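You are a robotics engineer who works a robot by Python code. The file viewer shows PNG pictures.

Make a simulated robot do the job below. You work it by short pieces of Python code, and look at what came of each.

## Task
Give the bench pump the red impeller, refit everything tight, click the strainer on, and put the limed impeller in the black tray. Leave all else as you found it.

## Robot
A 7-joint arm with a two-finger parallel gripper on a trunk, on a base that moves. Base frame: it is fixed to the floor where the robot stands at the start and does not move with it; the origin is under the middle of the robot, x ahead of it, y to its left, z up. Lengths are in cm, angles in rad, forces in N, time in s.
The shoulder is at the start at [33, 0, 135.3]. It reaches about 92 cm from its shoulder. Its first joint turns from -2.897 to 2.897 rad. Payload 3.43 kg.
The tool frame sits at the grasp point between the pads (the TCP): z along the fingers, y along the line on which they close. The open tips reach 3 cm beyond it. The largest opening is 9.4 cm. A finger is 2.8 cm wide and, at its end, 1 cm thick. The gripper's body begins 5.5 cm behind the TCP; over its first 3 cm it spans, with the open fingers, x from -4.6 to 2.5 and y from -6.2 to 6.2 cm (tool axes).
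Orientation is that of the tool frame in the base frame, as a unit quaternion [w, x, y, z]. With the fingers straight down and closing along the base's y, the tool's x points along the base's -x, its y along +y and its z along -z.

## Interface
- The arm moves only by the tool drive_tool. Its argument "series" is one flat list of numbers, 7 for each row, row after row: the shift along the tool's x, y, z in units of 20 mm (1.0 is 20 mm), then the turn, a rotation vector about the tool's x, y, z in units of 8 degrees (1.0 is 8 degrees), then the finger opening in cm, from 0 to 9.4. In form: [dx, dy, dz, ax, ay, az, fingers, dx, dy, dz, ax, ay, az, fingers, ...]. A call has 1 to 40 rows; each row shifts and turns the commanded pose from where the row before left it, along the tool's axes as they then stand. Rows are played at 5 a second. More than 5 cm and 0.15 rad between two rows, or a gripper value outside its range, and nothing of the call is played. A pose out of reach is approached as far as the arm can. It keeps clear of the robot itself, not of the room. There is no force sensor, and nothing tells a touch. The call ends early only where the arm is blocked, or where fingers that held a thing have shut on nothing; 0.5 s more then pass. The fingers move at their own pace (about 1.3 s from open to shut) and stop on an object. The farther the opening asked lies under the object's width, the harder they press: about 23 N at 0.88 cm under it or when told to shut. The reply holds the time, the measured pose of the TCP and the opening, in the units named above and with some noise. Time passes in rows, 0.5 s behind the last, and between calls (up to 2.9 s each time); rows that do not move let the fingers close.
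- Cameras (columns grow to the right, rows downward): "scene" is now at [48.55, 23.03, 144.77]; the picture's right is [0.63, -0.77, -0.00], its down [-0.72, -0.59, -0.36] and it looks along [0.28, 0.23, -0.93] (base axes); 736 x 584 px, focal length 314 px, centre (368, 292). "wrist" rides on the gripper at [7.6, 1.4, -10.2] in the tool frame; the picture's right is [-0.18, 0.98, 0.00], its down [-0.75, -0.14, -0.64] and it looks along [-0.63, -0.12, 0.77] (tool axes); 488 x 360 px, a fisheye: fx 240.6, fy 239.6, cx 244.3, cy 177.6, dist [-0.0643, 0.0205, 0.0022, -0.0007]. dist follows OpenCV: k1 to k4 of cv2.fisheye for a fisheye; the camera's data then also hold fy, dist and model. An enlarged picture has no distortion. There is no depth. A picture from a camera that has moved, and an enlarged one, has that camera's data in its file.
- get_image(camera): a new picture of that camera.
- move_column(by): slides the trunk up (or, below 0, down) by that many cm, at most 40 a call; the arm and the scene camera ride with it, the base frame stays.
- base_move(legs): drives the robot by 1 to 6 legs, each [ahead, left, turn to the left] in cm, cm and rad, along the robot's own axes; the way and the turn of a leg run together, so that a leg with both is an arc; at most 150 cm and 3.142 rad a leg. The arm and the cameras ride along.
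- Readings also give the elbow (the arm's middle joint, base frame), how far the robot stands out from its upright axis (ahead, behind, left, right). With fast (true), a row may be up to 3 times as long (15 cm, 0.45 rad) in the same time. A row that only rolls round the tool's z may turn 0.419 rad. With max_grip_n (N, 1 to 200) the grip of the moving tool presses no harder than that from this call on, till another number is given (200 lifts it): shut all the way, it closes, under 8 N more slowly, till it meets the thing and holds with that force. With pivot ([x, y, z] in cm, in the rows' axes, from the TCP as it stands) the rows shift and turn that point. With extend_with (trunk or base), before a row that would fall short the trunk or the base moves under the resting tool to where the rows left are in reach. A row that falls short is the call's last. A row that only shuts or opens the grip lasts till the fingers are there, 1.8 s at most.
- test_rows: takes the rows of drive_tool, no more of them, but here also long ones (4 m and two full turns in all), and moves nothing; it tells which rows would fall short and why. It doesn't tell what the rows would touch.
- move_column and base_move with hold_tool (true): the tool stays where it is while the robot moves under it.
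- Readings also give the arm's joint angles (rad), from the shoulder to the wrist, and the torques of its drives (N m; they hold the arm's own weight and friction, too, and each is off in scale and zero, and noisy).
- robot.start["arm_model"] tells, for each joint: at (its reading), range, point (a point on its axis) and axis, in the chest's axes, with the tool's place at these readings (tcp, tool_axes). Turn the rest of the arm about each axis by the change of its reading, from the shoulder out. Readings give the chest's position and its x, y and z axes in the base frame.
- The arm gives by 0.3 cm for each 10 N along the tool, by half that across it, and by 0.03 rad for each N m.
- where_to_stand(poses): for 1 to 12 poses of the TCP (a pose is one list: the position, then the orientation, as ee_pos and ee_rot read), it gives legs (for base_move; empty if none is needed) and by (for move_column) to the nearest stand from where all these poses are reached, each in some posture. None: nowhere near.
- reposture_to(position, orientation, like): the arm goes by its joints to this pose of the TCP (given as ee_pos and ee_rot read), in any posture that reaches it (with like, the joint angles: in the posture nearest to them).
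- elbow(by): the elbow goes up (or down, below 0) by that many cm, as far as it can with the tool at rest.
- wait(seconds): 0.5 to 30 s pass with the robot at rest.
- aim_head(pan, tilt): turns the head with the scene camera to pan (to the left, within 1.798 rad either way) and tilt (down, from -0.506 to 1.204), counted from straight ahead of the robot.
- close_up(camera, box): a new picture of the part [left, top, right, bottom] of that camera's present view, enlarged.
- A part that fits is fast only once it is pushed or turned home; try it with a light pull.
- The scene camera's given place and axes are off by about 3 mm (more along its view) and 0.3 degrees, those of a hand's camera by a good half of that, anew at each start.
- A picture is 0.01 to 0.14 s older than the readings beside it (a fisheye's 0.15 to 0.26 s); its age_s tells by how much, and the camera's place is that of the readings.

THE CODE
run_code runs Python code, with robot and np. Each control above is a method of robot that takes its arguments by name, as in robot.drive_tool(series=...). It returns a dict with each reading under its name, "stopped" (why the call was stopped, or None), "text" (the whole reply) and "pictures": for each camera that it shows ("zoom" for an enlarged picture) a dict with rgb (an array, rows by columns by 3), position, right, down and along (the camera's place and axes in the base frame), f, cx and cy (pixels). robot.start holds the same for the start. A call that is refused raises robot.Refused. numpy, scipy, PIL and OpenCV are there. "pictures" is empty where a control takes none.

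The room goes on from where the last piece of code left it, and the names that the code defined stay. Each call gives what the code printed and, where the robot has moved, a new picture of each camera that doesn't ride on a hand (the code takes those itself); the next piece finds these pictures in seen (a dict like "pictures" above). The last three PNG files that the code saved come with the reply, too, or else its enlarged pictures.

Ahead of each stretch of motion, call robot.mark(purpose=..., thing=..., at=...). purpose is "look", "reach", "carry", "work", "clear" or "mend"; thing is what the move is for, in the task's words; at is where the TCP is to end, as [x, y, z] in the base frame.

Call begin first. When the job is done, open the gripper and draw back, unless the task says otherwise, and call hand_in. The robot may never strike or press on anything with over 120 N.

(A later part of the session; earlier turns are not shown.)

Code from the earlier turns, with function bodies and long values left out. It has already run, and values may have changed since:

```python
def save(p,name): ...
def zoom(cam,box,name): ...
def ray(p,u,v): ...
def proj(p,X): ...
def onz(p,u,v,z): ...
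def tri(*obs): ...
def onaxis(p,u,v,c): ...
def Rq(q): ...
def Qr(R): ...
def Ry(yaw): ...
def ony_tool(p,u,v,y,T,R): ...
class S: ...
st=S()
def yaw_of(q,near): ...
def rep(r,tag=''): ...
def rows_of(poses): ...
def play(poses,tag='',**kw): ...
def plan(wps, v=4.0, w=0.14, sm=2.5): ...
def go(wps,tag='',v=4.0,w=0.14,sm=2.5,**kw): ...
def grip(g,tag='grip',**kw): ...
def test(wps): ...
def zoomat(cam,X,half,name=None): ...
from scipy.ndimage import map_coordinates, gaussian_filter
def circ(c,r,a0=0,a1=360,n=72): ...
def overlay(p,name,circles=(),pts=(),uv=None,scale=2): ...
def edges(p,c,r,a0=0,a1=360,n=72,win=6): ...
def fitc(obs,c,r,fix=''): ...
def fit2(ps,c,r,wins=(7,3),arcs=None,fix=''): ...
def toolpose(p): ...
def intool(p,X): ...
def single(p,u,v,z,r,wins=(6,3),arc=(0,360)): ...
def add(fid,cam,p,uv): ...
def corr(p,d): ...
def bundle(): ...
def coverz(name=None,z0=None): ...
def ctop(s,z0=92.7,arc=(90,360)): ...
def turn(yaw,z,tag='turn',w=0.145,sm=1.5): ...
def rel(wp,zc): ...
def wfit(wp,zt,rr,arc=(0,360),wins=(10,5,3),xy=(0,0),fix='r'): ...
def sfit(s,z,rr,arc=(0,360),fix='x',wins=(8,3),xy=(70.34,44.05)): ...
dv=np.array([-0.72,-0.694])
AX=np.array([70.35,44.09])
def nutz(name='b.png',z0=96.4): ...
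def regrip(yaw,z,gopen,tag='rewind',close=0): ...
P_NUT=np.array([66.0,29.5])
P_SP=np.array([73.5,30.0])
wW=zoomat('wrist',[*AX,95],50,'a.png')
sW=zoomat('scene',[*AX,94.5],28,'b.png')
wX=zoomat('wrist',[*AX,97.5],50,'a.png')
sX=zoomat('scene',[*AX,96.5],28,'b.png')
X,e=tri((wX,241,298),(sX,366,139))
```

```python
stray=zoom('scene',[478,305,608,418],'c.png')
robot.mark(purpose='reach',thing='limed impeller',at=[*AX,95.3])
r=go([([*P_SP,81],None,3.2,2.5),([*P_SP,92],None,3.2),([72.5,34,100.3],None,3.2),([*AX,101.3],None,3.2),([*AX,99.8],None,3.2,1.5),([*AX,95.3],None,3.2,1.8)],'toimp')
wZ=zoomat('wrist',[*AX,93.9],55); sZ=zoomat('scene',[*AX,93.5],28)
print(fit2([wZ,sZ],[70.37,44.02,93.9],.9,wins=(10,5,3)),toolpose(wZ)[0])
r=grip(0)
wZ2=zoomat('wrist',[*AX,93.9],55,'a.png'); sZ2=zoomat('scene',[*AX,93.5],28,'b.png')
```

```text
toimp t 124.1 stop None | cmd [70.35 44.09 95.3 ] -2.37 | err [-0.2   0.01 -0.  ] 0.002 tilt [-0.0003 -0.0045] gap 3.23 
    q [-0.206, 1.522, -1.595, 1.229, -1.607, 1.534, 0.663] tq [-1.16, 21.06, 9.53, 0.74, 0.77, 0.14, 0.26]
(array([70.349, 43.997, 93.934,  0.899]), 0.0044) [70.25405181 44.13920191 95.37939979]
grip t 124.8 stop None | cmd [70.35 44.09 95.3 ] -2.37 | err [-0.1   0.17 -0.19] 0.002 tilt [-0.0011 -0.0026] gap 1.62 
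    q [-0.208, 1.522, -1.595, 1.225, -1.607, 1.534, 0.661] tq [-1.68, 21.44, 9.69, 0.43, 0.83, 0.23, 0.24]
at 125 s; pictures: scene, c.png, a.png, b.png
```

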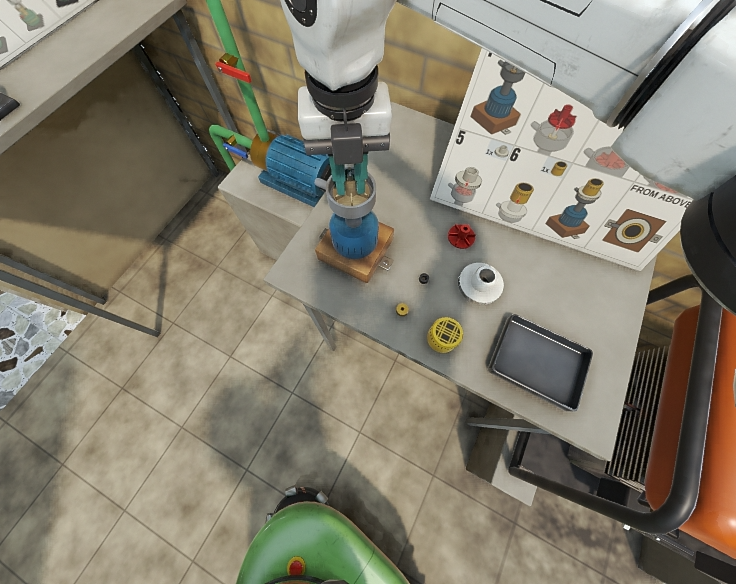

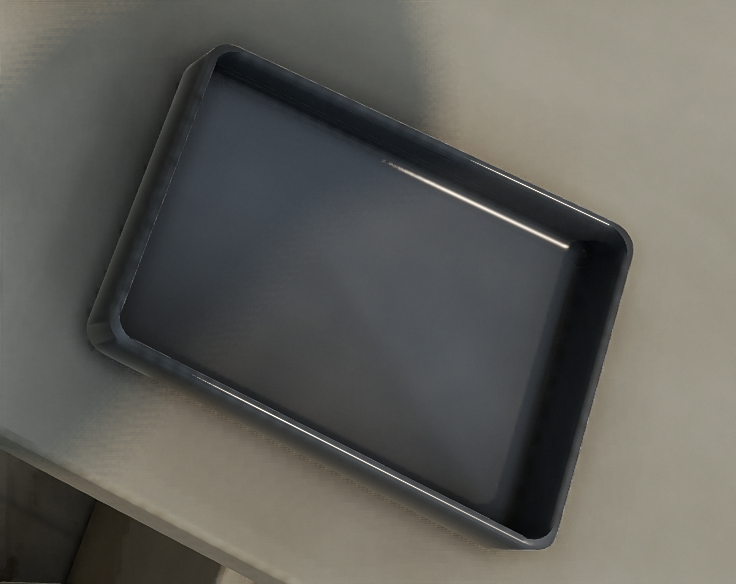

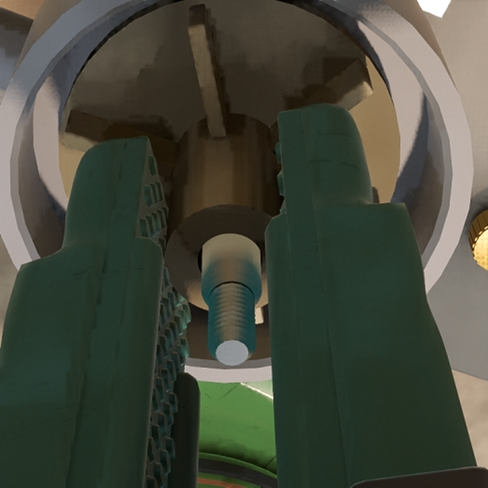

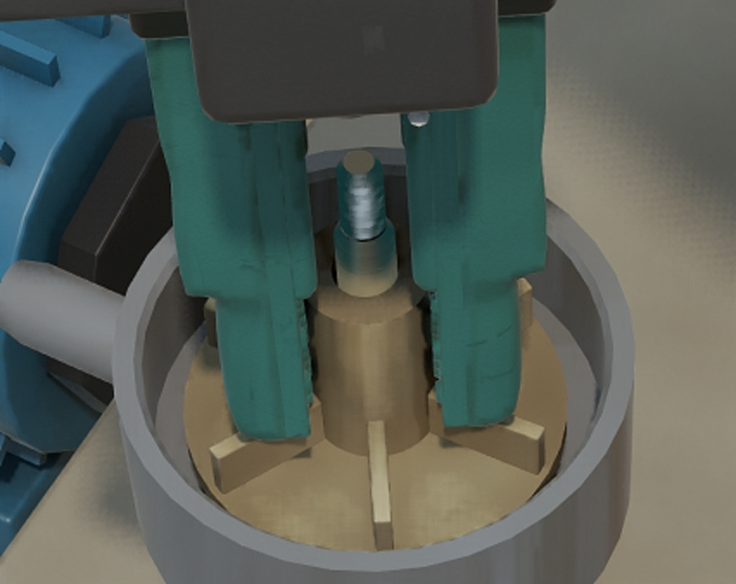

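```python
cn=[onz(stray,*uv,76.4) for uv in [(221,45),(113,335),(631,232),(548,547)]]; print(np.round(cn,2),np.mean(cn,0))
P_TRAY=np.mean(cn,0)[:2]
robot.mark(purpose='carry',thing='limed impeller',at=[*P_TRAY,78.8])
r=go([([*AX,100.4],None,None,0.8),([*AX,102.2],None,None,1.2)],'lift',sm=1.5)
wa1=zoomat('wrist',[*AX,99],70,'a.png'); sa1=zoomat('scene',[*AX,96.5],42,'b.png')
```

```text
[[77.03 13.74 76.4 ]
 [66.56 11.59 76.4 ]
 [79.83  0.47 76.4 ]
 [69.43 -1.69 76.4 ]] [73.21265951  6.02659943 76.4       ]
lift t 127.1 stop None | cmd [ 70.35  44.09 102.2 ] -2.37 | err [-0.02  0.08  0.08] -0.0 tilt [-0.0011 -0.0026] gap 1.62 
    q [-0.208, 1.621, -1.536, 1.222, -1.534, 1.621, 0.66] tq [-1.93, 21.22, 9.47, -0.43, 0.88, 0.29, 0.16]
at 127 s; pictures: scene, a.png, b.png
```

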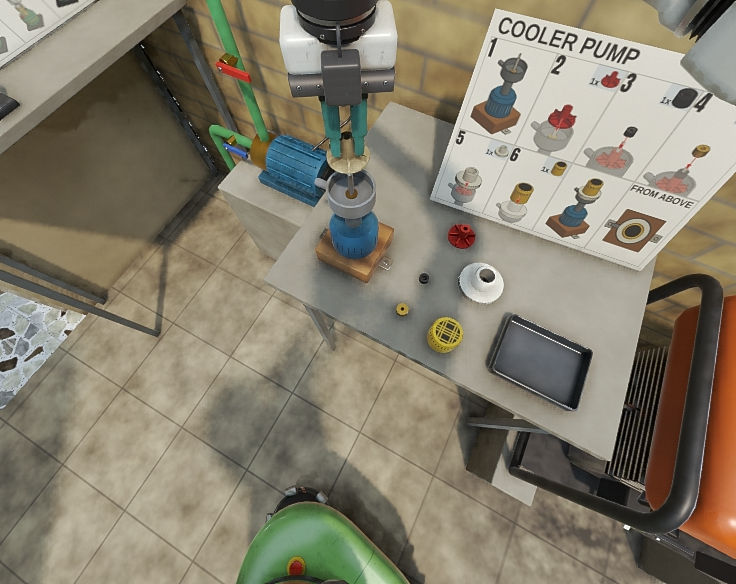

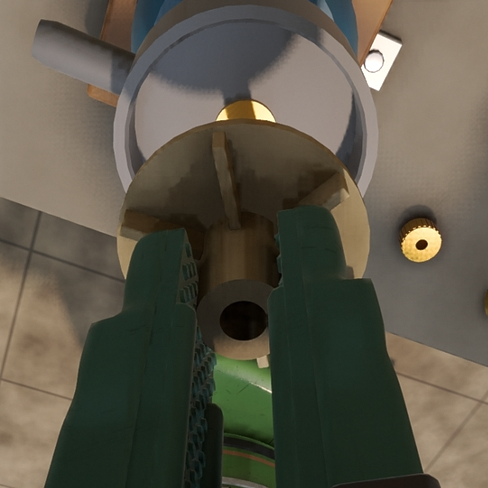

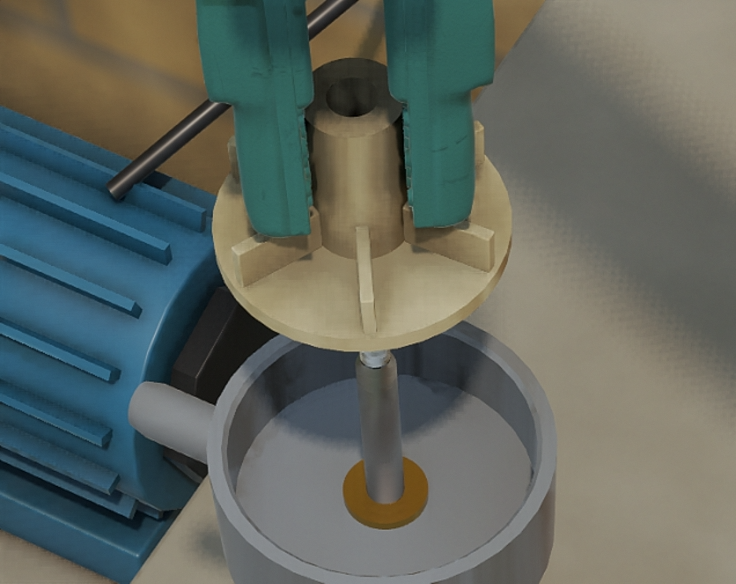

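```python
X,e=tri((wa1,243.5,320),(sa1,352,98)); print('hub top',X,e,intool(wa1,X))
print('disc',fit2([wa1,sa1],[X[0],X[1],X[2]-2.7],2.7,arcs=[(-50,140),(130,320)],wins=(6,3)),'collar',sfit(sa1,90.9,.9,(100,350)))
robot.mark(purpose='carry',thing='limed impeller',at=[*P_TRAY,78.85])
r=go([([71.3,32,101.5],None,None),([72.8,11,89],None,None),([*P_TRAY,85],None,None),([*P_TRAY,80.3],None,None,3.0),([*P_TRAY,78.85],None,None,0.7)],'carry')
wb1=zoomat('wrist',[*P_TRAY,76],80,'a.png'); print(wfit(wb1,1.3,.44,wins=(14,6,3)))
robot.mark(purpose='clear',thing='limed impeller',at=[*P_TRAY,84])
r=grip(3.6)
wb2=zoomat('wrist',[*P_TRAY,76],80,'b.png'); print(wfit(wb2,1.3,.44,wins=(14,6,3)))
sr2=zoomat('scene',[85.7,29.6,76],20,'c.png'); print(single(sr2,*proj(sr2,[85.77,29.57,77.2])[0],77.2,.44,wins=(10,5,3)))
sSh=zoomat('scene',[*AX,93.5],30)
```

```text
hub top [ 70.28  44.07 100.94] [0.0, 0.0] [-0.034 -0.009  1.393]
disc (array([70.314, 44.104, 98.263,  2.717]), 0.0079) collar (array([70.34 , 44.043, 90.725,  0.911]), 0.0062)
carry t 130.7 stop None | cmd [73.21  6.03 78.85] -2.37 | err [-0.03  0.04 -0.02] -0.0 tilt [-0.0011 -0.0026] gap 1.62 
    q [0.791, 1.332, -1.897, 1.785, -1.883, 1.316, 0.304] tq [-2.24, 14.65, 8.39, 1.78, 0.57, 0.04, 0.24]
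(array([0.132, 0.012, 1.137]), array([73.195,  6.246, 77.748,  0.44 ]), 0.0011)
grip t 131.7 stop None | cmd [73.21  6.03 78.85] -2.37 | err [-0.04  0.02 -0.07] -0.0 tilt [-0.0011 -0.0026] gap 3.64 
    q [0.791, 1.332, -1.897, 1.785, -1.883, 1.316, 0.304] tq [-1.75, 15.39, 9.12, 2.29, 0.84, 0.2, 0.23]
(array([0.077, 0.   , 1.102]), array([73.137,  6.206, 77.743,  0.44 ]), 0.0003)
((np.float64(396.68638746461465), np.float64(242.23911874288933)), array([85.766, 29.561, 77.2  ,  0.443]), 0.0018)
at 132 s; pictures: scene, a.png, b.png, c.png
```

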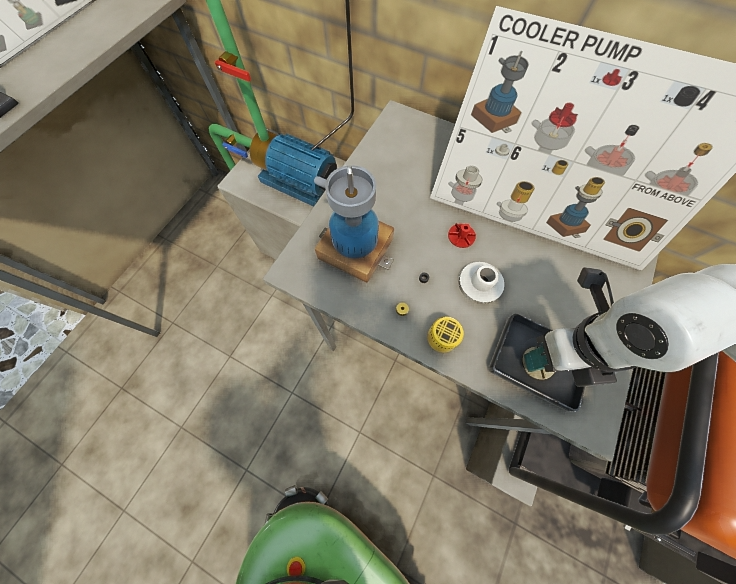

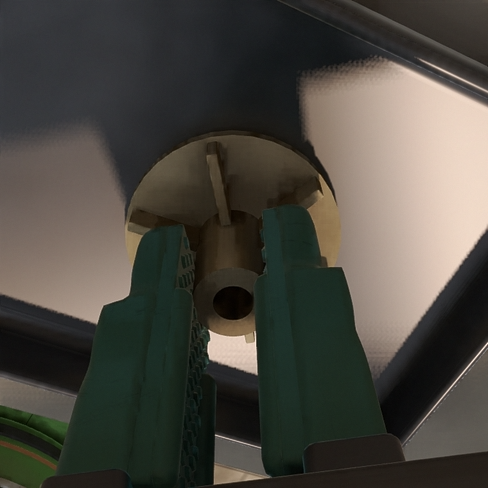

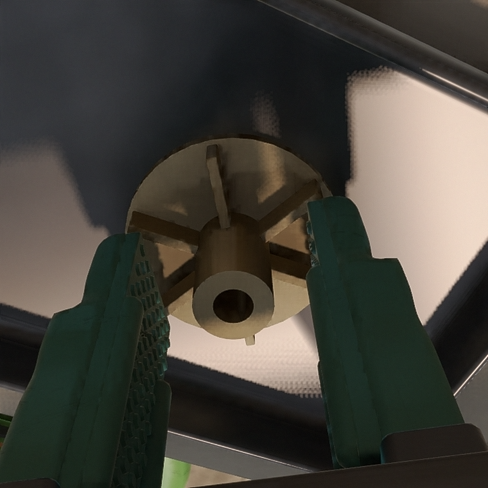

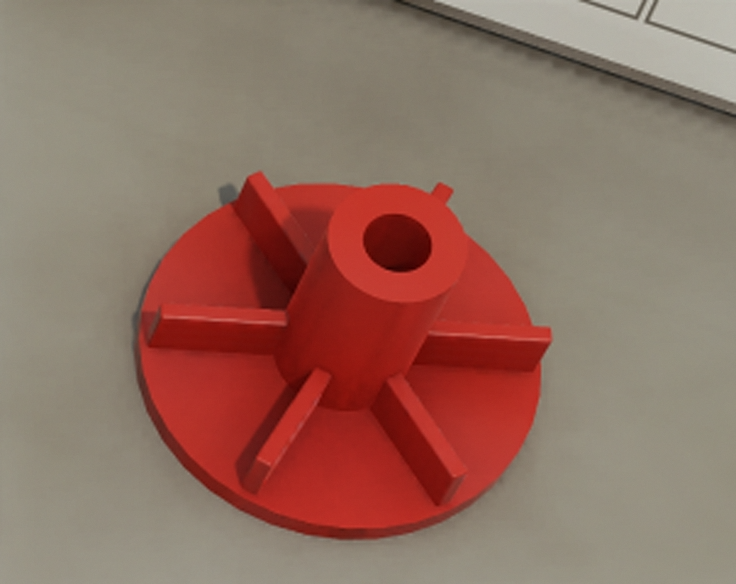

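```python
P_RED=np.array([85.78,29.6])
robot.mark(purpose='reach',thing='red impeller',at=[*P_RED,78.65])
r=go([([*P_TRAY,83],None,3.6,2.5),([75,10,86],-2.2,3.6),([84.5,27.5,85.5],-1.55,3.6),([*P_RED,83.5],-1.5,3.6,2.5),([*P_RED,81],-1.5,3.6,2)],'tored')
wc1=zoomat('wrist',[*P_RED,76.5],55,'a.png'); sc1=zoomat('scene',[*P_RED,77.5],24,'b.png')
print(wfit(wc1,3.6,.44,wins=(14,6,3)),wfit(wc1,3.6,.9,wins=(14,6,3)),toolpose(wc1)[0])
```

```text
tored t 134.7 stop None | cmd [85.78 29.6  81.  ] -1.5 | err [-0.05  0.08 -0.08] -0.003 tilt [-0.0043  0.0013] gap 3.64 
    q [0.037, 1.34, -1.712, 0.942, -1.672, 1.323, -0.705] tq [-1.58, 22.51, 7.79, 1.18, 0.75, 0.12, 0.25]
(array([1.326, 0.131, 1.204]), array([85.753, 30.89 , 79.722,  0.44 ]), 0.0133) (array([0.663, 0.219, 2.746]), array([85.879, 30.239, 78.177,  0.9  ]), 0.0112) [85.7193247  29.55496565 80.92197939]
at 135 s; pictures: scene, a.png, b.png
```

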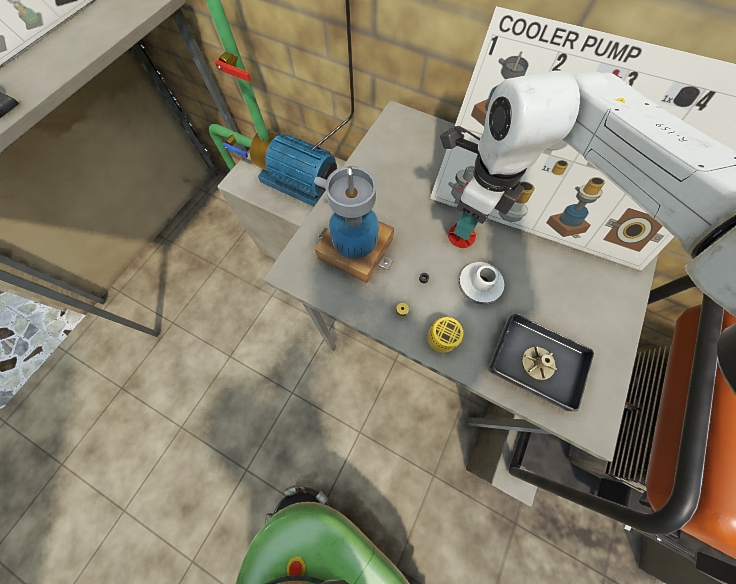

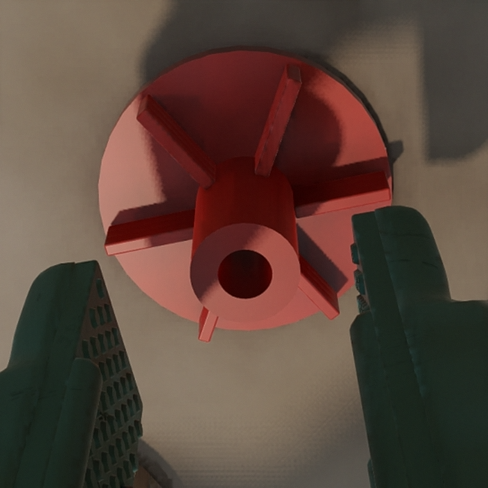

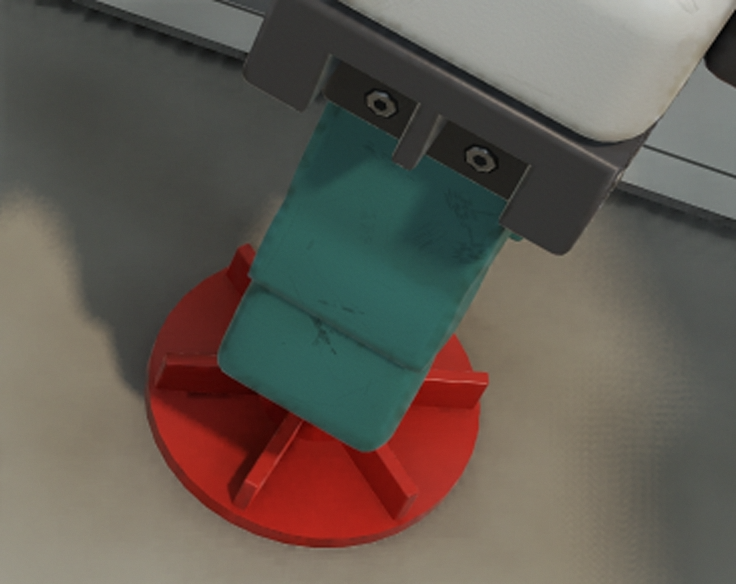

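```python
def wfit2(wp,u,v,z,rr,arc=(0,360),wins=(5,3),fix='r'):
    x=np.r_[onz(wp,u,v,z),rr]
    for win in wins: x,e=fitc([(wp,edges(wp,x[:3],x[3],*arc,win=win))],x[:3],x[3],fix)
    return intool(wp,x[:3]),x,e
a=wfit2(wc1,245,274,77.3,.9); print(a); print(wfit2(wc1,245,274,77.3,.44))
q=single(wc1,245,274,77.3,.44)[0]; X,e=tri((wc1,*q),(sr2,396.7,242.2)); print(X,e,intool(wc1,X))
d=wfit2(wc1,*proj(wc1,a[1][:3]-[0,0,2.7])[0],a[1][2]-2.7,2.7,wins=(8,3)); print(d)
overlay(wc1,'a.png',[(a[1][:3],.9),(d[1][:3],2.7)])
```

```text
(array([0.193, 0.136, 3.781]), array([85.823, 29.768, 77.141,  0.9  ]), 0.0029)
(array([0.233, 0.142, 3.706]), array([85.826, 29.808, 77.216,  0.44 ]), 0.0001)
[85.85 29.64 77.  ] [0.07, 0.07] [0.063 0.155 3.921]
(array([0.179, 0.156, 6.509]), array([85.83 , 29.763, 74.413,  2.7  ]), 0.0051)
at 135 s; pictures: a.png
```

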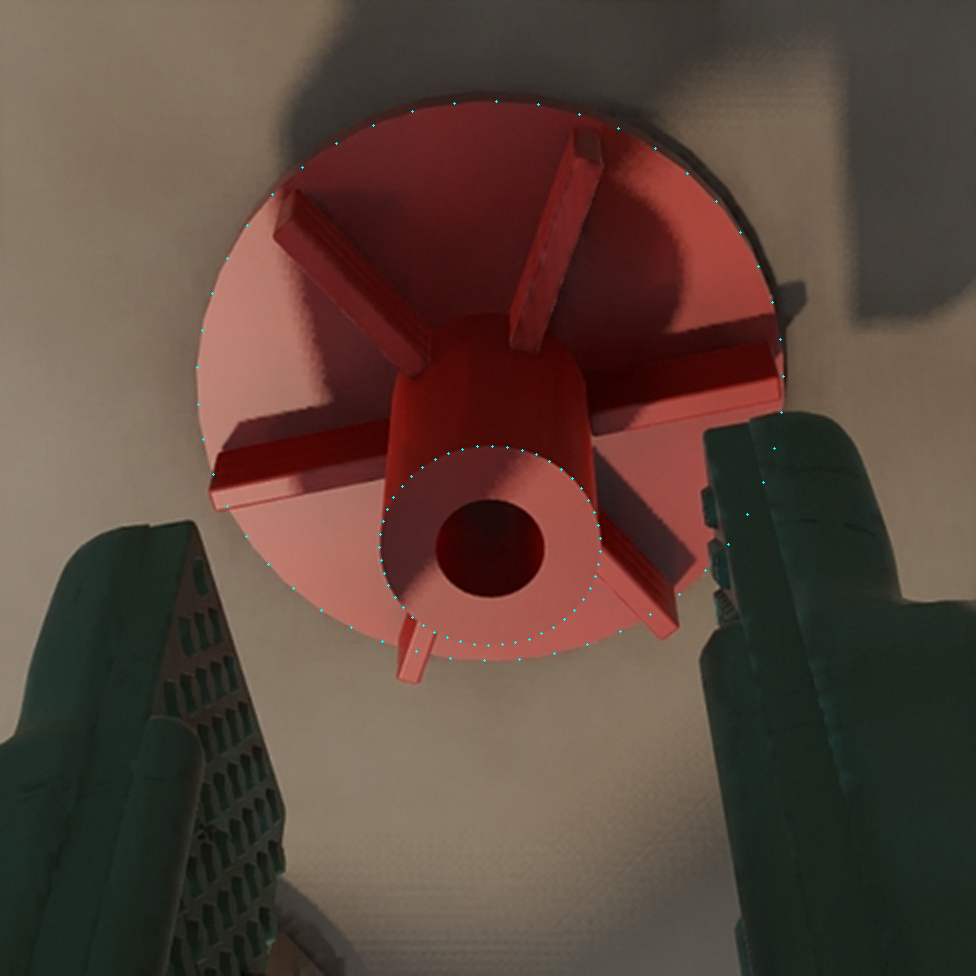

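```python
d=Ry(st.yaw).apply([0.19,0.14,0]); P_RED=P_RED+d[:2]
robot.mark(purpose='reach',thing='red impeller',at=[*P_RED,78.5])
r=go([([*P_RED,78.5],None,3.0,1.3)],'down',sm=1.5)
wd0=zoomat('wrist',[*P_RED,76.5],60); print(wfit(wd0,1.3,.44,wins=(14,6,3)))
r=grip(0)
wd1=zoomat('wrist',[*P_RED,76.5],60,'c.png'); print(wfit(wd1,1.3,.44,wins=(14,6,3)))
assert 1.4<r['finger_gap']<1.9
robot.mark(purpose='carry',thing='red impeller',at=[*AX,95.3])
r=go([([*P_RED,82],None,None,2.5),([80,33,99],-2.0,None),([73,41,103.3],-2.37,None),([*AX,103],-2.37,None,2.5),([*AX,101.2],-2.37,None,1.2)],'carry')
we1=zoomat('wrist',[*AX,98],70,'a.png'); se1=zoomat('scene',[*AX,96],42,'b.png')
```

```text
down t 135.8 stop None | cmd [85.91 29.8  78.5 ] -1.5 | err [-0.04  0.09 -0.08] -0.001 tilt [ 0.0002 -0.0057] gap 3.03 
    q [0.007, 1.306, -1.724, 0.878, -1.686, 1.292, -0.731] tq [-1.93, 22.3, 7.51, 1.04, 0.79, 0.15, 0.25]
(array([0.137, 0.045, 1.276]), array([85.989, 30.006, 77.176,  0.44 ]), 0.0018)
grip t 136.4 stop None | cmd [85.91 29.8  78.5 ] -1.5 | err [-0.03  0.11 -0.03] 0.001 tilt [ 0.0002 -0.0057] gap 1.69 
    q [0.007, 1.307, -1.724, 0.878, -1.684, 1.292, -0.731] tq [-1.7, 22.95, 7.74, 0.95, 0.82, 0.19, 0.23]
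(array([0.131, 0.018, 1.069]), array([85.974, 30.018, 77.434,  0.44 ]), 0.0009)
carry t 139.7 stop None | cmd [ 70.35  44.09 101.2 ] -2.37 | err [ 0.1   0.05 -0.05] -0.003 tilt [-0.0034  0.003 ] gap 1.69 
    q [-0.202, 1.621, -1.566, 1.225, -1.52, 1.59, 0.661] tq [-1.64, 20.95, 9.84, -0.14, 0.83, 0.17, 0.17]
at 140 s; pictures: scene, c.png, a.png, b.png
```

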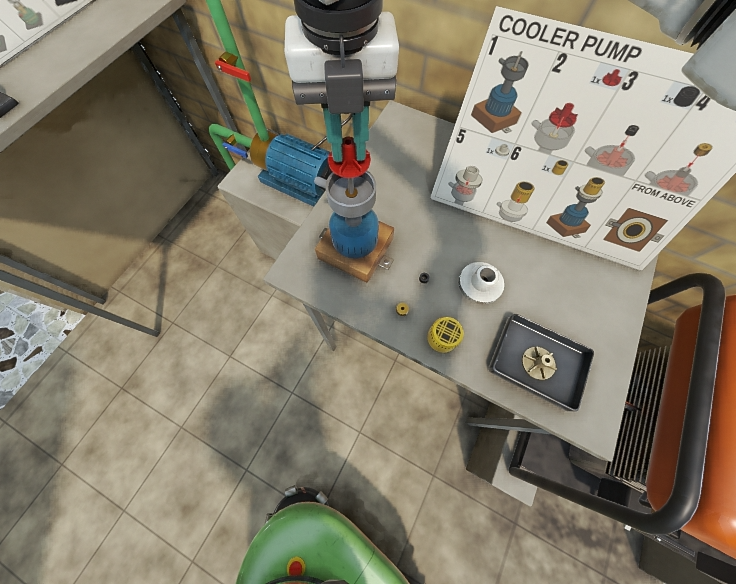

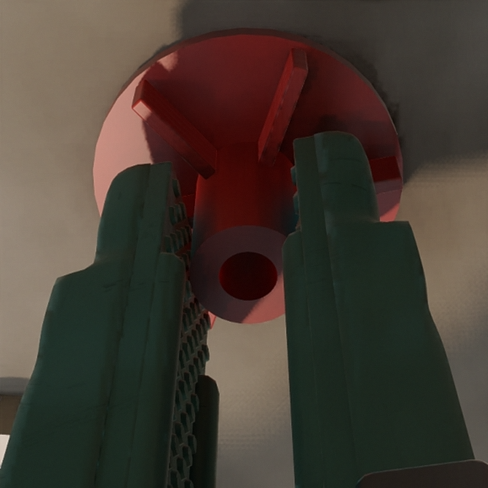

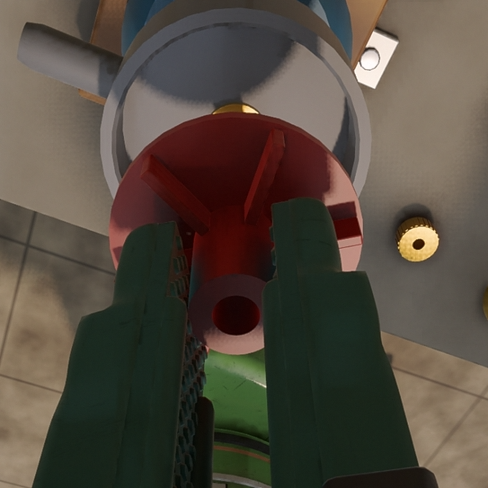

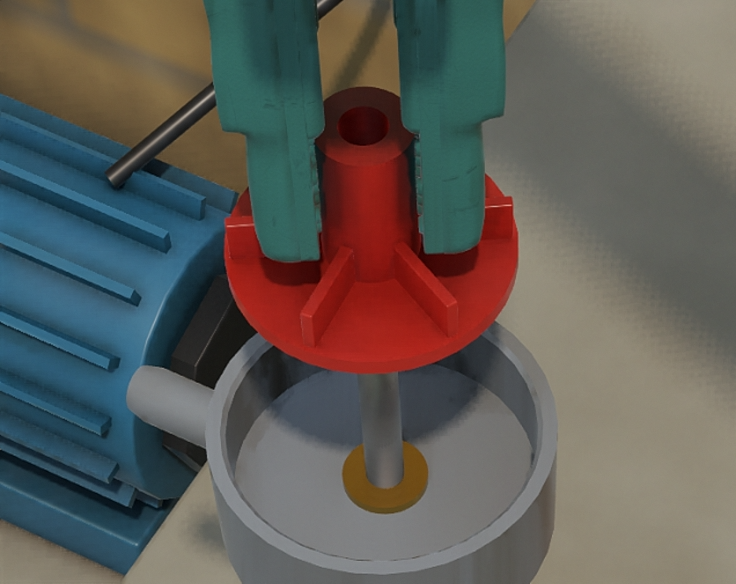

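```python
REF=np.array([70.34,44.046,92.3]); RR=3.59
def anchor(p,cam,arc=None,verbose=True):
    arc=arc or ((-55,125) if cam=='w' else (110,340))
    x=np.r_[REF,RR]
    for win in (6,3,2):
        uv=edges(p,x[:3],x[3],*arc,n=120,win=win); x,e=fitc([(p,uv)],x[:3],x[3],'r' if cam=='w' else 'z')
    q=dict(p); q['position']=np.array(p['position'])+REF-x[:3]; q['uv']=uv
    if verbose: print(' anchor',cam,(REF-x[:3]).round(3),x[3],e)
    return q
for wp,sp,uw,us in [(wa1,sa1,(243.5,320),(352,98)),(we1,se1,(237,315),(363.5,126))]:
    W=anchor(wp,'w');Sx=anchor(sp,'s')
    X,e=tri((W,*uw),(Sx,*us))
    qw=single(W,*uw,X[2],.44,wins=(4,2));qs=single(Sx,*us,X[2],.44,wins=(4,2)); X,e=tri((W,*qw[0]),(Sx,*qs[0])); print('hub',X,e,qw[1][3],qs[1][3])
    dsc=fit2([W,Sx],X-[0,0,2.7],2.7,arcs=[(-50,130),(130,320)],wins=(4,3,2)); print('disc',dsc,wfit2(W,*proj(W,dsc[0][:3])[0],dsc[0][2],2.7,arc=(-50,130),wins=(3,2))[1:])
    print('scene only',sfit(Sx,dsc[0][2],2.7,(130,320),'z',wins=(4,2),xy=dsc[0][:2]), 'collar',fit2([W,Sx],[70.34,44.05,90.9],.9,arcs=[(0,80),(130,320)],wins=(4,2)))
cs=[(REF,RR),(X,.44),(X,.9),(dsc[0][:3],dsc[0][3]),([70.34,44.046,90.9],.9)]
overlay(W,'a.png',cs); overlay(Sx,'b.png',cs)
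```

```text
anchor w [-0.085 -0.022 -0.579] 3.59 0.004
 anchor s [-0.001 -0.002  0.   ] 3.59 0.0027
hub [ 70.42  44.21 100.78] [0.0, 0.0] 0.437 0.445
disc (array([70.425, 44.208, 98.072,  2.706]), 0.0044) (array([70.322, 44.133, 97.667,  2.7  ]), 0.0038)
scene only (array([70.427, 44.211, 98.072,  2.709]), 0.0037) collar (array([70.341, 44.044, 90.905,  0.905]), 0.0013)
 anchor w [0.155 0.073 0.906] 3.59 0.0125
 anchor s [ 0.    -0.009  0.   ] 3.59 0.0045
hub [ 70.17  43.94 100.11] [0.12, 0.12] 0.476 0.438
disc (array([70.212, 43.978, 97.344,  2.681]), 0.0157) (array([70.177, 43.981, 97.312,  2.7  ]), 0.0109)
scene only (array([70.334, 44.004, 97.344,  2.769]), 0.0087) collar (array([70.319, 44.025, 90.938,  0.903]), 0.0048)
at 140 s; pictures: a.png, b.png
```

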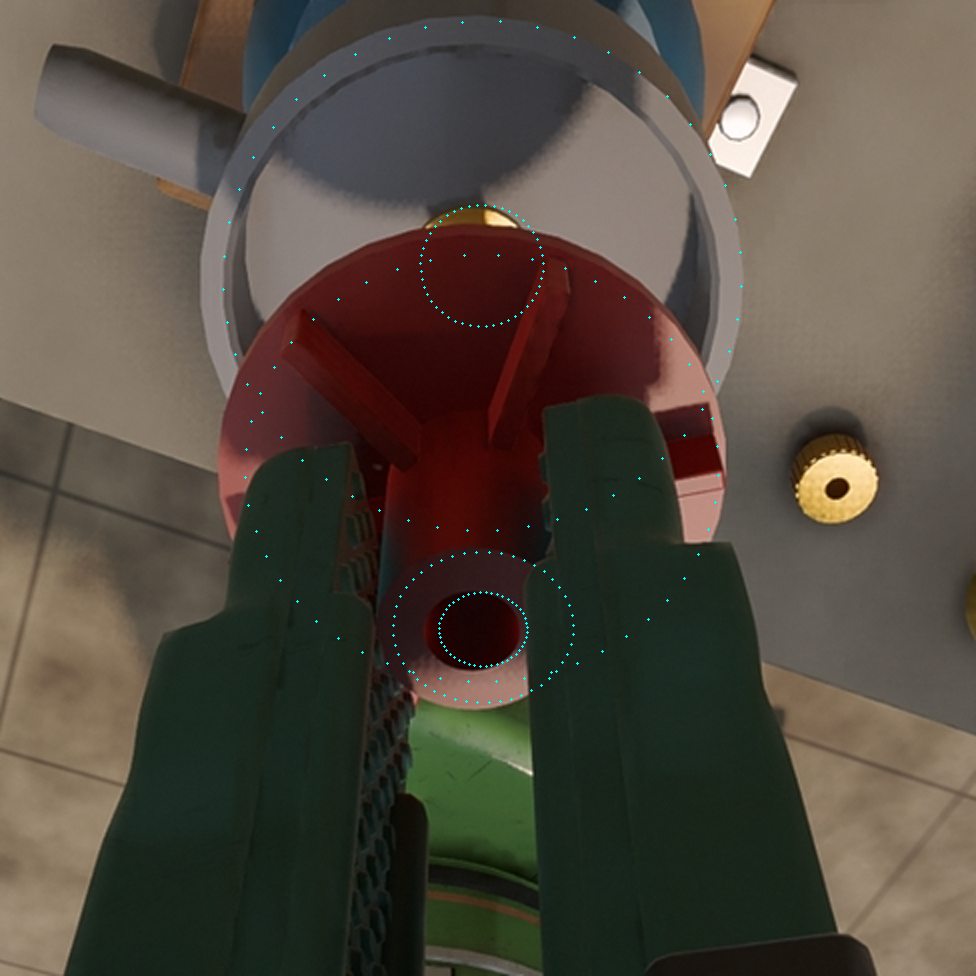

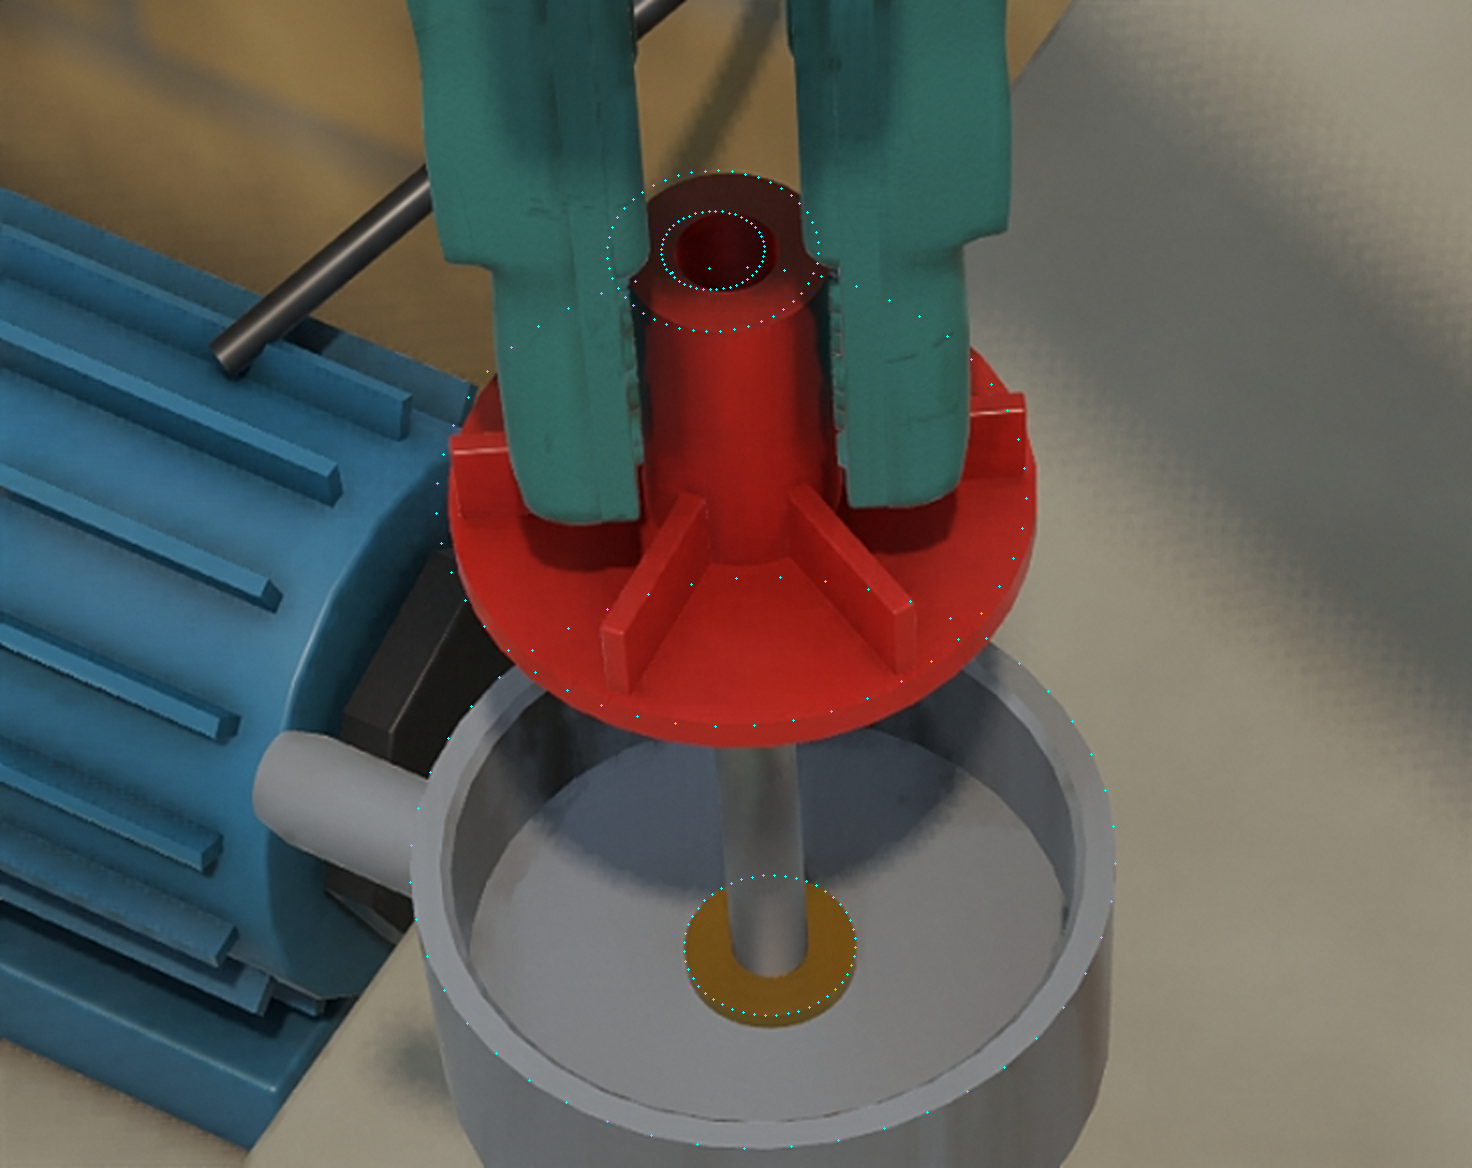

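```python
from scipy.optimize import minimize
def grads(p,sig=1.0):
    img=gaussian_filter(np.sqrt(np.asarray(p['rgb'],float)+2),(sig,sig,0)); gy,gx=np.gradient(img,axis=(0,1)); return gx,gy
def score(p,G,c,model):
    tot=0
    for dz,rr,a0,a1 in model:
        cc=np.array(c)+[0,0,dz]; P=proj(p,circ(cc,rr,a0,a1,60)); T=proj(p,circ(cc,rr,a0+1,a1+1,60))-P; T/=np.linalg.norm(T,axis=1)[:,None]
        g=np.stack([map_coordinates(G[0][...,k],[P[:,1],P[:,0]],order=1)*T[:,1]-map_coordinates(G[1][...,k],[P[:,1],P[:,0]],order=1)*T[:,0] for k in range(3)],1)
        tot+=np.sqrt(np.linalg.norm(g,axis=1)).mean()
    return tot/len(model)
def match(p,c,model,span=0.3,step=0.03,freez=False):
    G=grads(p); c=np.array(c,float); g=np.arange(-span,span+1e-6,step)
    best=max(((score(p,G,c+[a,b,0],model),a,b) for a in g for b in g)); c=c+[best[1],best[2],0]
    f=lambda y:-score(p,G,c+[y[0],y[1],0],model)
    s=minimize(f,[0,0],method='Nelder-Mead',options=dict(initial_simplex=[[0,0],[.02,0],[0,.02]],xatol=1e-3,fatol=1e-5)); c=c+[*s.x,0]
    if freez:
        d=c-np.array(p['position']); d/=-d[2]
        f=lambda y:-score(p,G,c+[y[0],y[1],0]+d*y[2],model)
        s=minimize(f,[0,0,0],method='Nelder-Mead',options=dict(initial_simplex=[[0,0,0],[.02,0,0],[0,.02,0],[0,0,.1]],xatol=1e-3,fatol=1e-5)); c=c+[s.x[0],s.x[1],0]+d*s.x[2]
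    return c.round(3),round(-s.fun,3)
G=grads(sSh)
for z in (92.3,92.2): print(z,[(round(r,2),round(score(sSh,G,[70.34,44.046,z],[(0,r,0,360)]),2)) for r in np.arange(3.12,3.66,.03)])
print([(round(z,2),round(score(sSh,G,[70.34,44.046,z],[(0,3.2,-30,120)]),2)) for z in np.arange(90.2,91,.05)])
```

```text
92.3 [(np.float64(3.12), np.float64(0.44)), (np.float64(3.15), np.float64(0.35)), (np.float64(3.18), np.float64(0.27)), (np.float64(3.21), np.float64(0.27)), (np.float64(3.24), np.float64(0.34)), (np.float64(3.27), np.float64(0.44)), (np.float64(3.3), np.float64(0.54)), (np.float64(3.33), np.float64(0.23)), (np.float64(3.36), np.float64(0.12)), (np.float64(3.39), np.float64(0.12)), (np.float64(3.42), np.float64(0.14)), (np.float64(3.45), np.float64(0.13)), (np.float64(3.48), np.float64(0.12)), (np.float64(3.51), np.float64(0.15)), (np.float64(3.54), np.float64(0.29)), (np.float64(3.57), np.float64(0.74)), (np.float64(3.6), np.float64(0.85)), (np.float64(3.63), np.float64(0.4)), (np.float64(3.66), np.float64(0.2))]
92.2 [(np.float64(3.12), np.float64(0.22)), (np.float64(3.15), np.float64(0.54)), (np.float64(3.18), np.float64(0.82)), (np.float64(3.21), np.float64(0.49)), (np.float64(3.24), np.float64(0.41)), (np.float64(3.27), np.float64(0.35)), (np.float64(3.3), np.float64(0.26)), (np.float64(3.33), np.float64(0.22)), (np.float64(3.36), np.float64(0.17)), (np.float64(3.39), np.float64(0.13)), (np.float64(3.42), np.float64(0.11)), (np.float64(3.45), np.float64(0.12)), (np.float64(3.48), np.float64(0.16)), (np.float64(3.51), np.float64(0.31)), (np.float64(3.54), np.float64(0.46)), (np.float64(3.57), np.float64(0.43)), (np.float64(3.6), np.float64(0.38)), (np.float64(3.63), np.float64(0.48)), (np.float64(3.66), np.float64(0.41))]
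[(np.float64(90.2), np.float64(0.14)), (np.float64(90.25), np.float64(0.13)), (np.float64(90.3), np.float64(0.13)), (np.float64(90.35), np.float64(0.14)), (np.float64(90.4), np.float64(0.15)), (np.float64(90.45), np.float64(0.14)), (np.float64(90.5), np.float64(0.16)), (np.float64(90.55), np.float64(0.22)), (np.float64(90.6), np.float64(0.45)), (np.float64(90.65), np.float64(0.89)), (np.float64(90.7), np.float64(0.7)), (np.float64(90.75), np.float64(0.22)), (np.float64(90.8), np.float64(0.16)), (np.float64(90.85), np.float64(0.16)), (np.float64(90.9), np.float64(0.18)), (np.float64(90.95), np.float64(0.2))]
at 140 s; pictures: none, as the robot has not moved
```

```python
def anchor(p,cam,dz=-0.12,arc=(-45,115),freez=False):
    q=dict(p); q['position']=np.array(p['position'])+([0,0,dz] if cam=='w' else 0)
    model=[(0,3.59,*arc),(0,3.29,*arc)] if cam=='w' else [(0,3.59,100,350),(0,3.29,100,350)]
    c,s=match(q,REF,model,span=0.33 if cam=='w' else 0.06,freez=freez)
    q['position']=q['position']+REF-c; print(' anchor',cam,(q['position']-p['position']).round(3),s); return q
for wp,sp,uw,us in [(wa1,sa1,(243.5,320),(352,98)),(we1,se1,(237,315),(363.5,126))]:
    anchor(wp,'w',freez=True)
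    W=anchor(wp,'w');Sx=anchor(sp,'s')
    X,e=tri((W,*uw),(Sx,*us))
    cw,_=match(W,X,[(0,.44,0,360),(0,.9,0,360)],.09);cs_,_=match(Sx,X,[(0,.44,0,360),(0,.9,0,360)],.09)
    X,e=tri((W,*proj(W,cw)[0]),(Sx,*proj(Sx,cs_)[0])); print('hub',X,e)
    cw,_=match(W,X-[0,0,2.7],[(0,2.7,-60,130),(-.3,2.7,0,70)],.15);cs_,_=match(Sx,X-[0,0,2.7],[(0,2.7,120,330),(-.3,2.7,150,300)],.15)
    D,e=tri((W,*proj(W,cw)[0]),(Sx,*proj(Sx,cs_)[0])); print('disc',D,e)
cs=[(REF,RR),(X,.44),(X,.9),(D,2.7),([70.34,44.046,90.9],.9)]
overlay(W,'a.png',cs); overlay(Sx,'b.png',cs)
```

```text
anchor w [-0.083 -0.02  -0.559] 0.855
 anchor w [-0.02   0.024 -0.12 ] 0.71
 anchor s [0.    0.004 0.   ] 0.807
hub [ 70.31  44.12 100.91] [0.01, 0.01]
disc [70.33 44.13 98.2 ] [0.01, 0.01]
 anchor w [ 0.011 -0.202 -0.068] 0.822
 anchor w [ 0.003 -0.207 -0.12 ] 0.821
 anchor s [ 0.004 -0.006 -0.   ] 0.873
hub [70.4  44.02 99.88] [0.02, 0.02]
disc [70.41 44.05 97.18] [0.01, 0.01]
at 140 s; pictures: a.png, b.png
```

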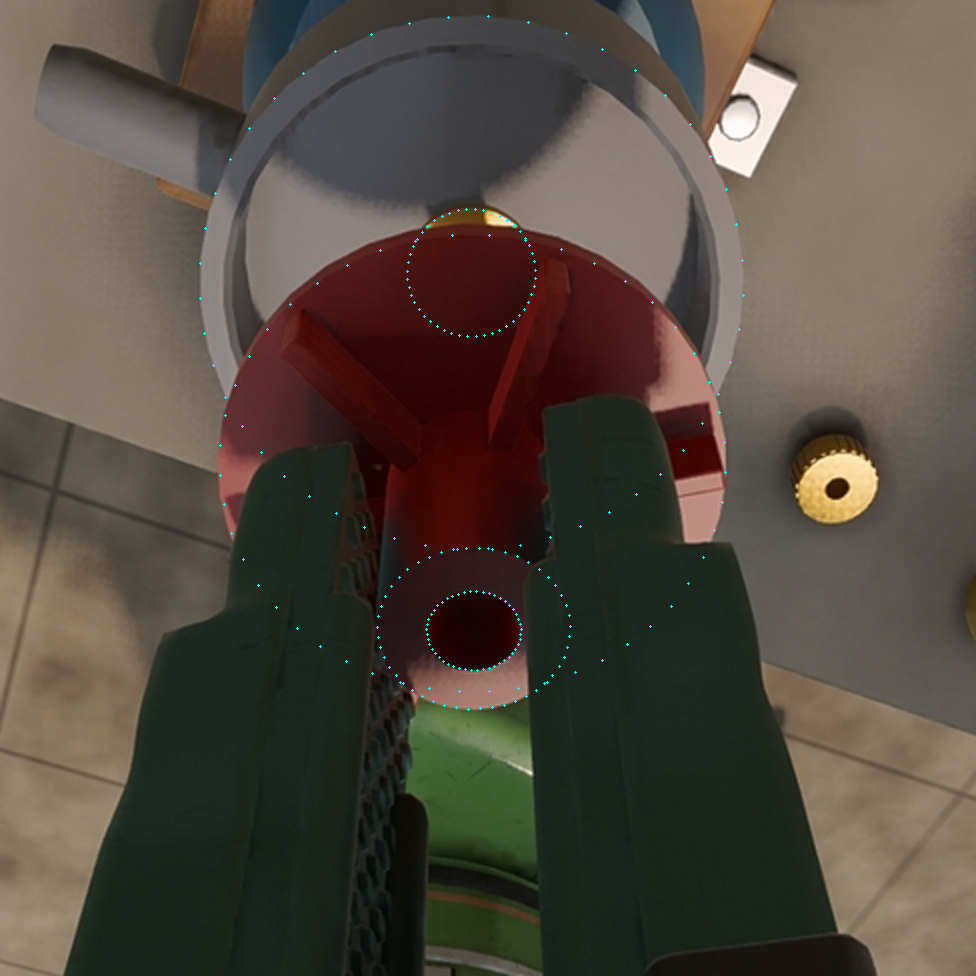

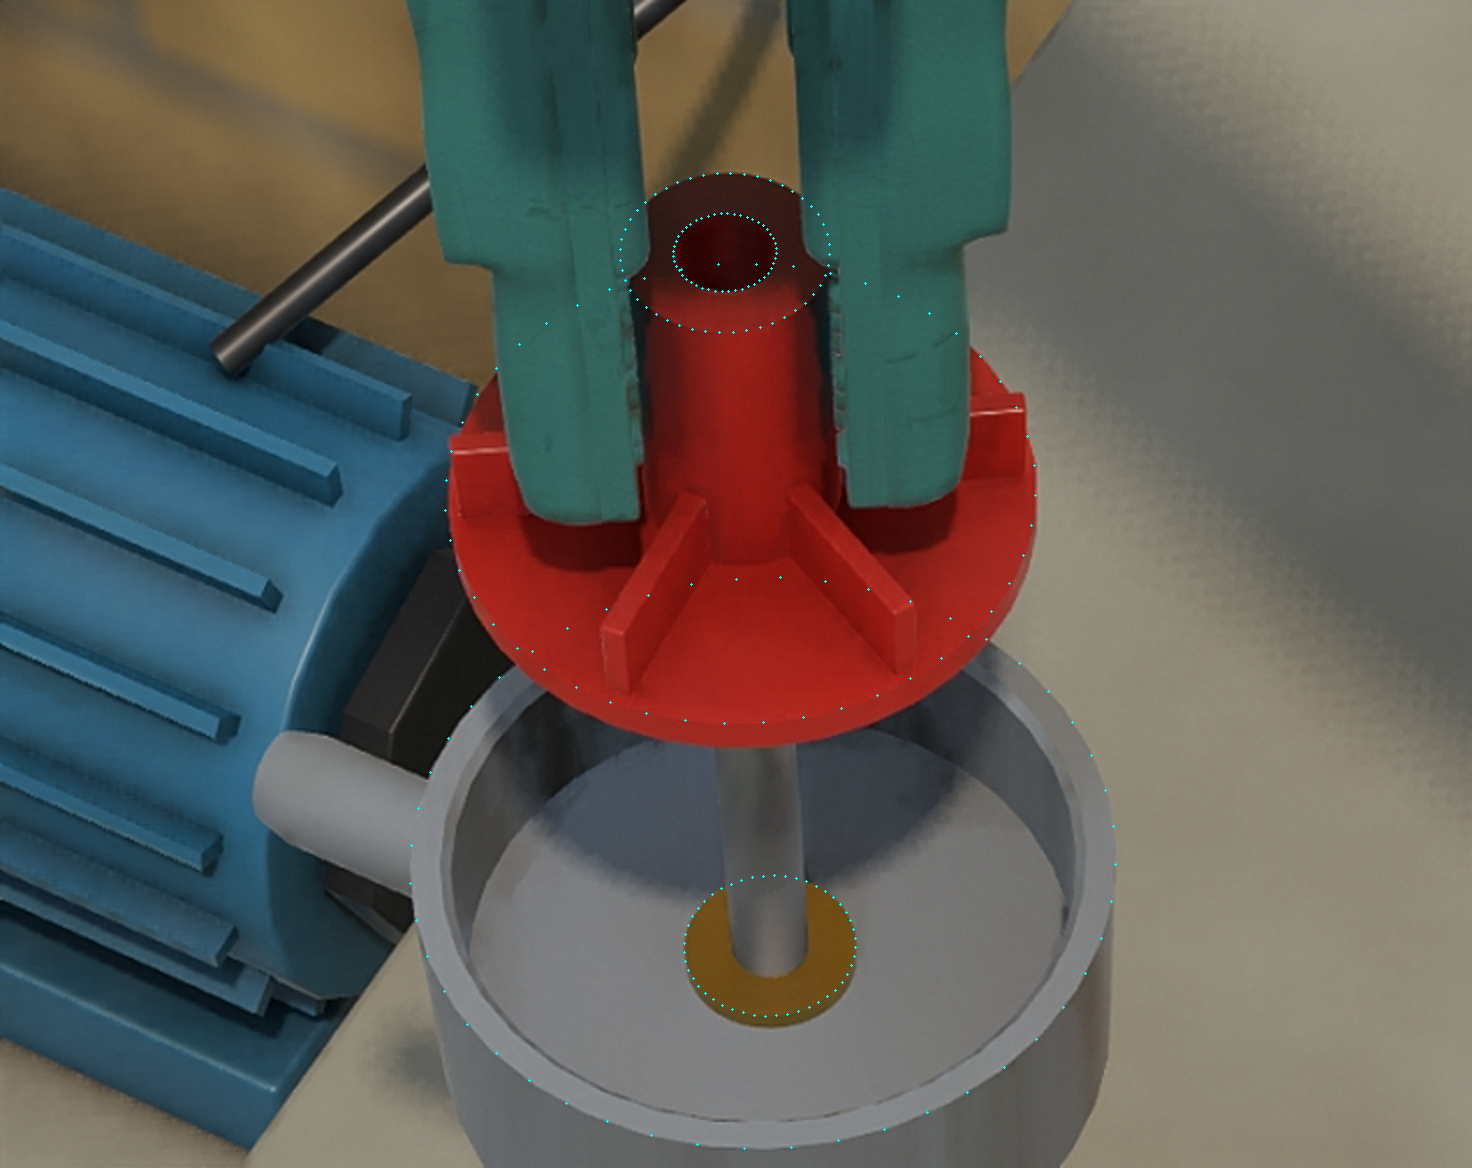

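```python
A2=AX+[-0.05,0.0]
robot.mark(purpose='carry',thing='red impeller',at=[*A2,95.05])
r=go([([*A2,100.7],None,None,0.5),([*A2,99.3],None,None,0.5)],'insert',sm=1.5)
wf1=zoomat('wrist',[*AX,97],70,'c.png'); h=wfit(wf1,1.2,.44,wins=(14,6,3)); print(h)
if r['joint torques'][1]>18.5 and h[0][2]>0.9:
    r=go([([*A2,98.3],None,None,0.5),([*A2,95.7],None,None,0.8),([*A2,95.05],None,None,0.4)],'seat',sm=1.5)
wf2=zoomat('wrist',[*AX,93.9],60,'a.png'); sf2=zoomat('scene',[*AX,93.5],28,'b.png')
```

```text
insert t 141.2 stop None | cmd [70.3  44.09 99.3 ] -2.37 | err [ 0.08  0.05 -0.01] -0.003 tilt [-0.0034  0.003 ] gap 1.69 
    q [-0.202, 1.597, -1.583, 1.23, -1.538, 1.566, 0.663] tq [-2.1, 21.11, 9.73, -0.06, 0.88, 0.2, 0.19]
(array([0.117, 0.008, 1.106]), array([70.524, 44.053, 98.172,  0.44 ]), 0.0019)
seat t 143.3 stop None | cmd [70.3  44.09 95.05] -2.37 | err [-0.    0.23  0.16] -0.003 tilt [-0.0011 -0.0026] gap 1.69 
    q [-0.209, 1.545, -1.623, 1.223, -1.576, 1.515, 0.665] tq [-2.2, 19.46, 8.38, -0.21, 0.48, 0.08, 0.2]
at 143 s; pictures: scene, c.png, a.png, b.png
```

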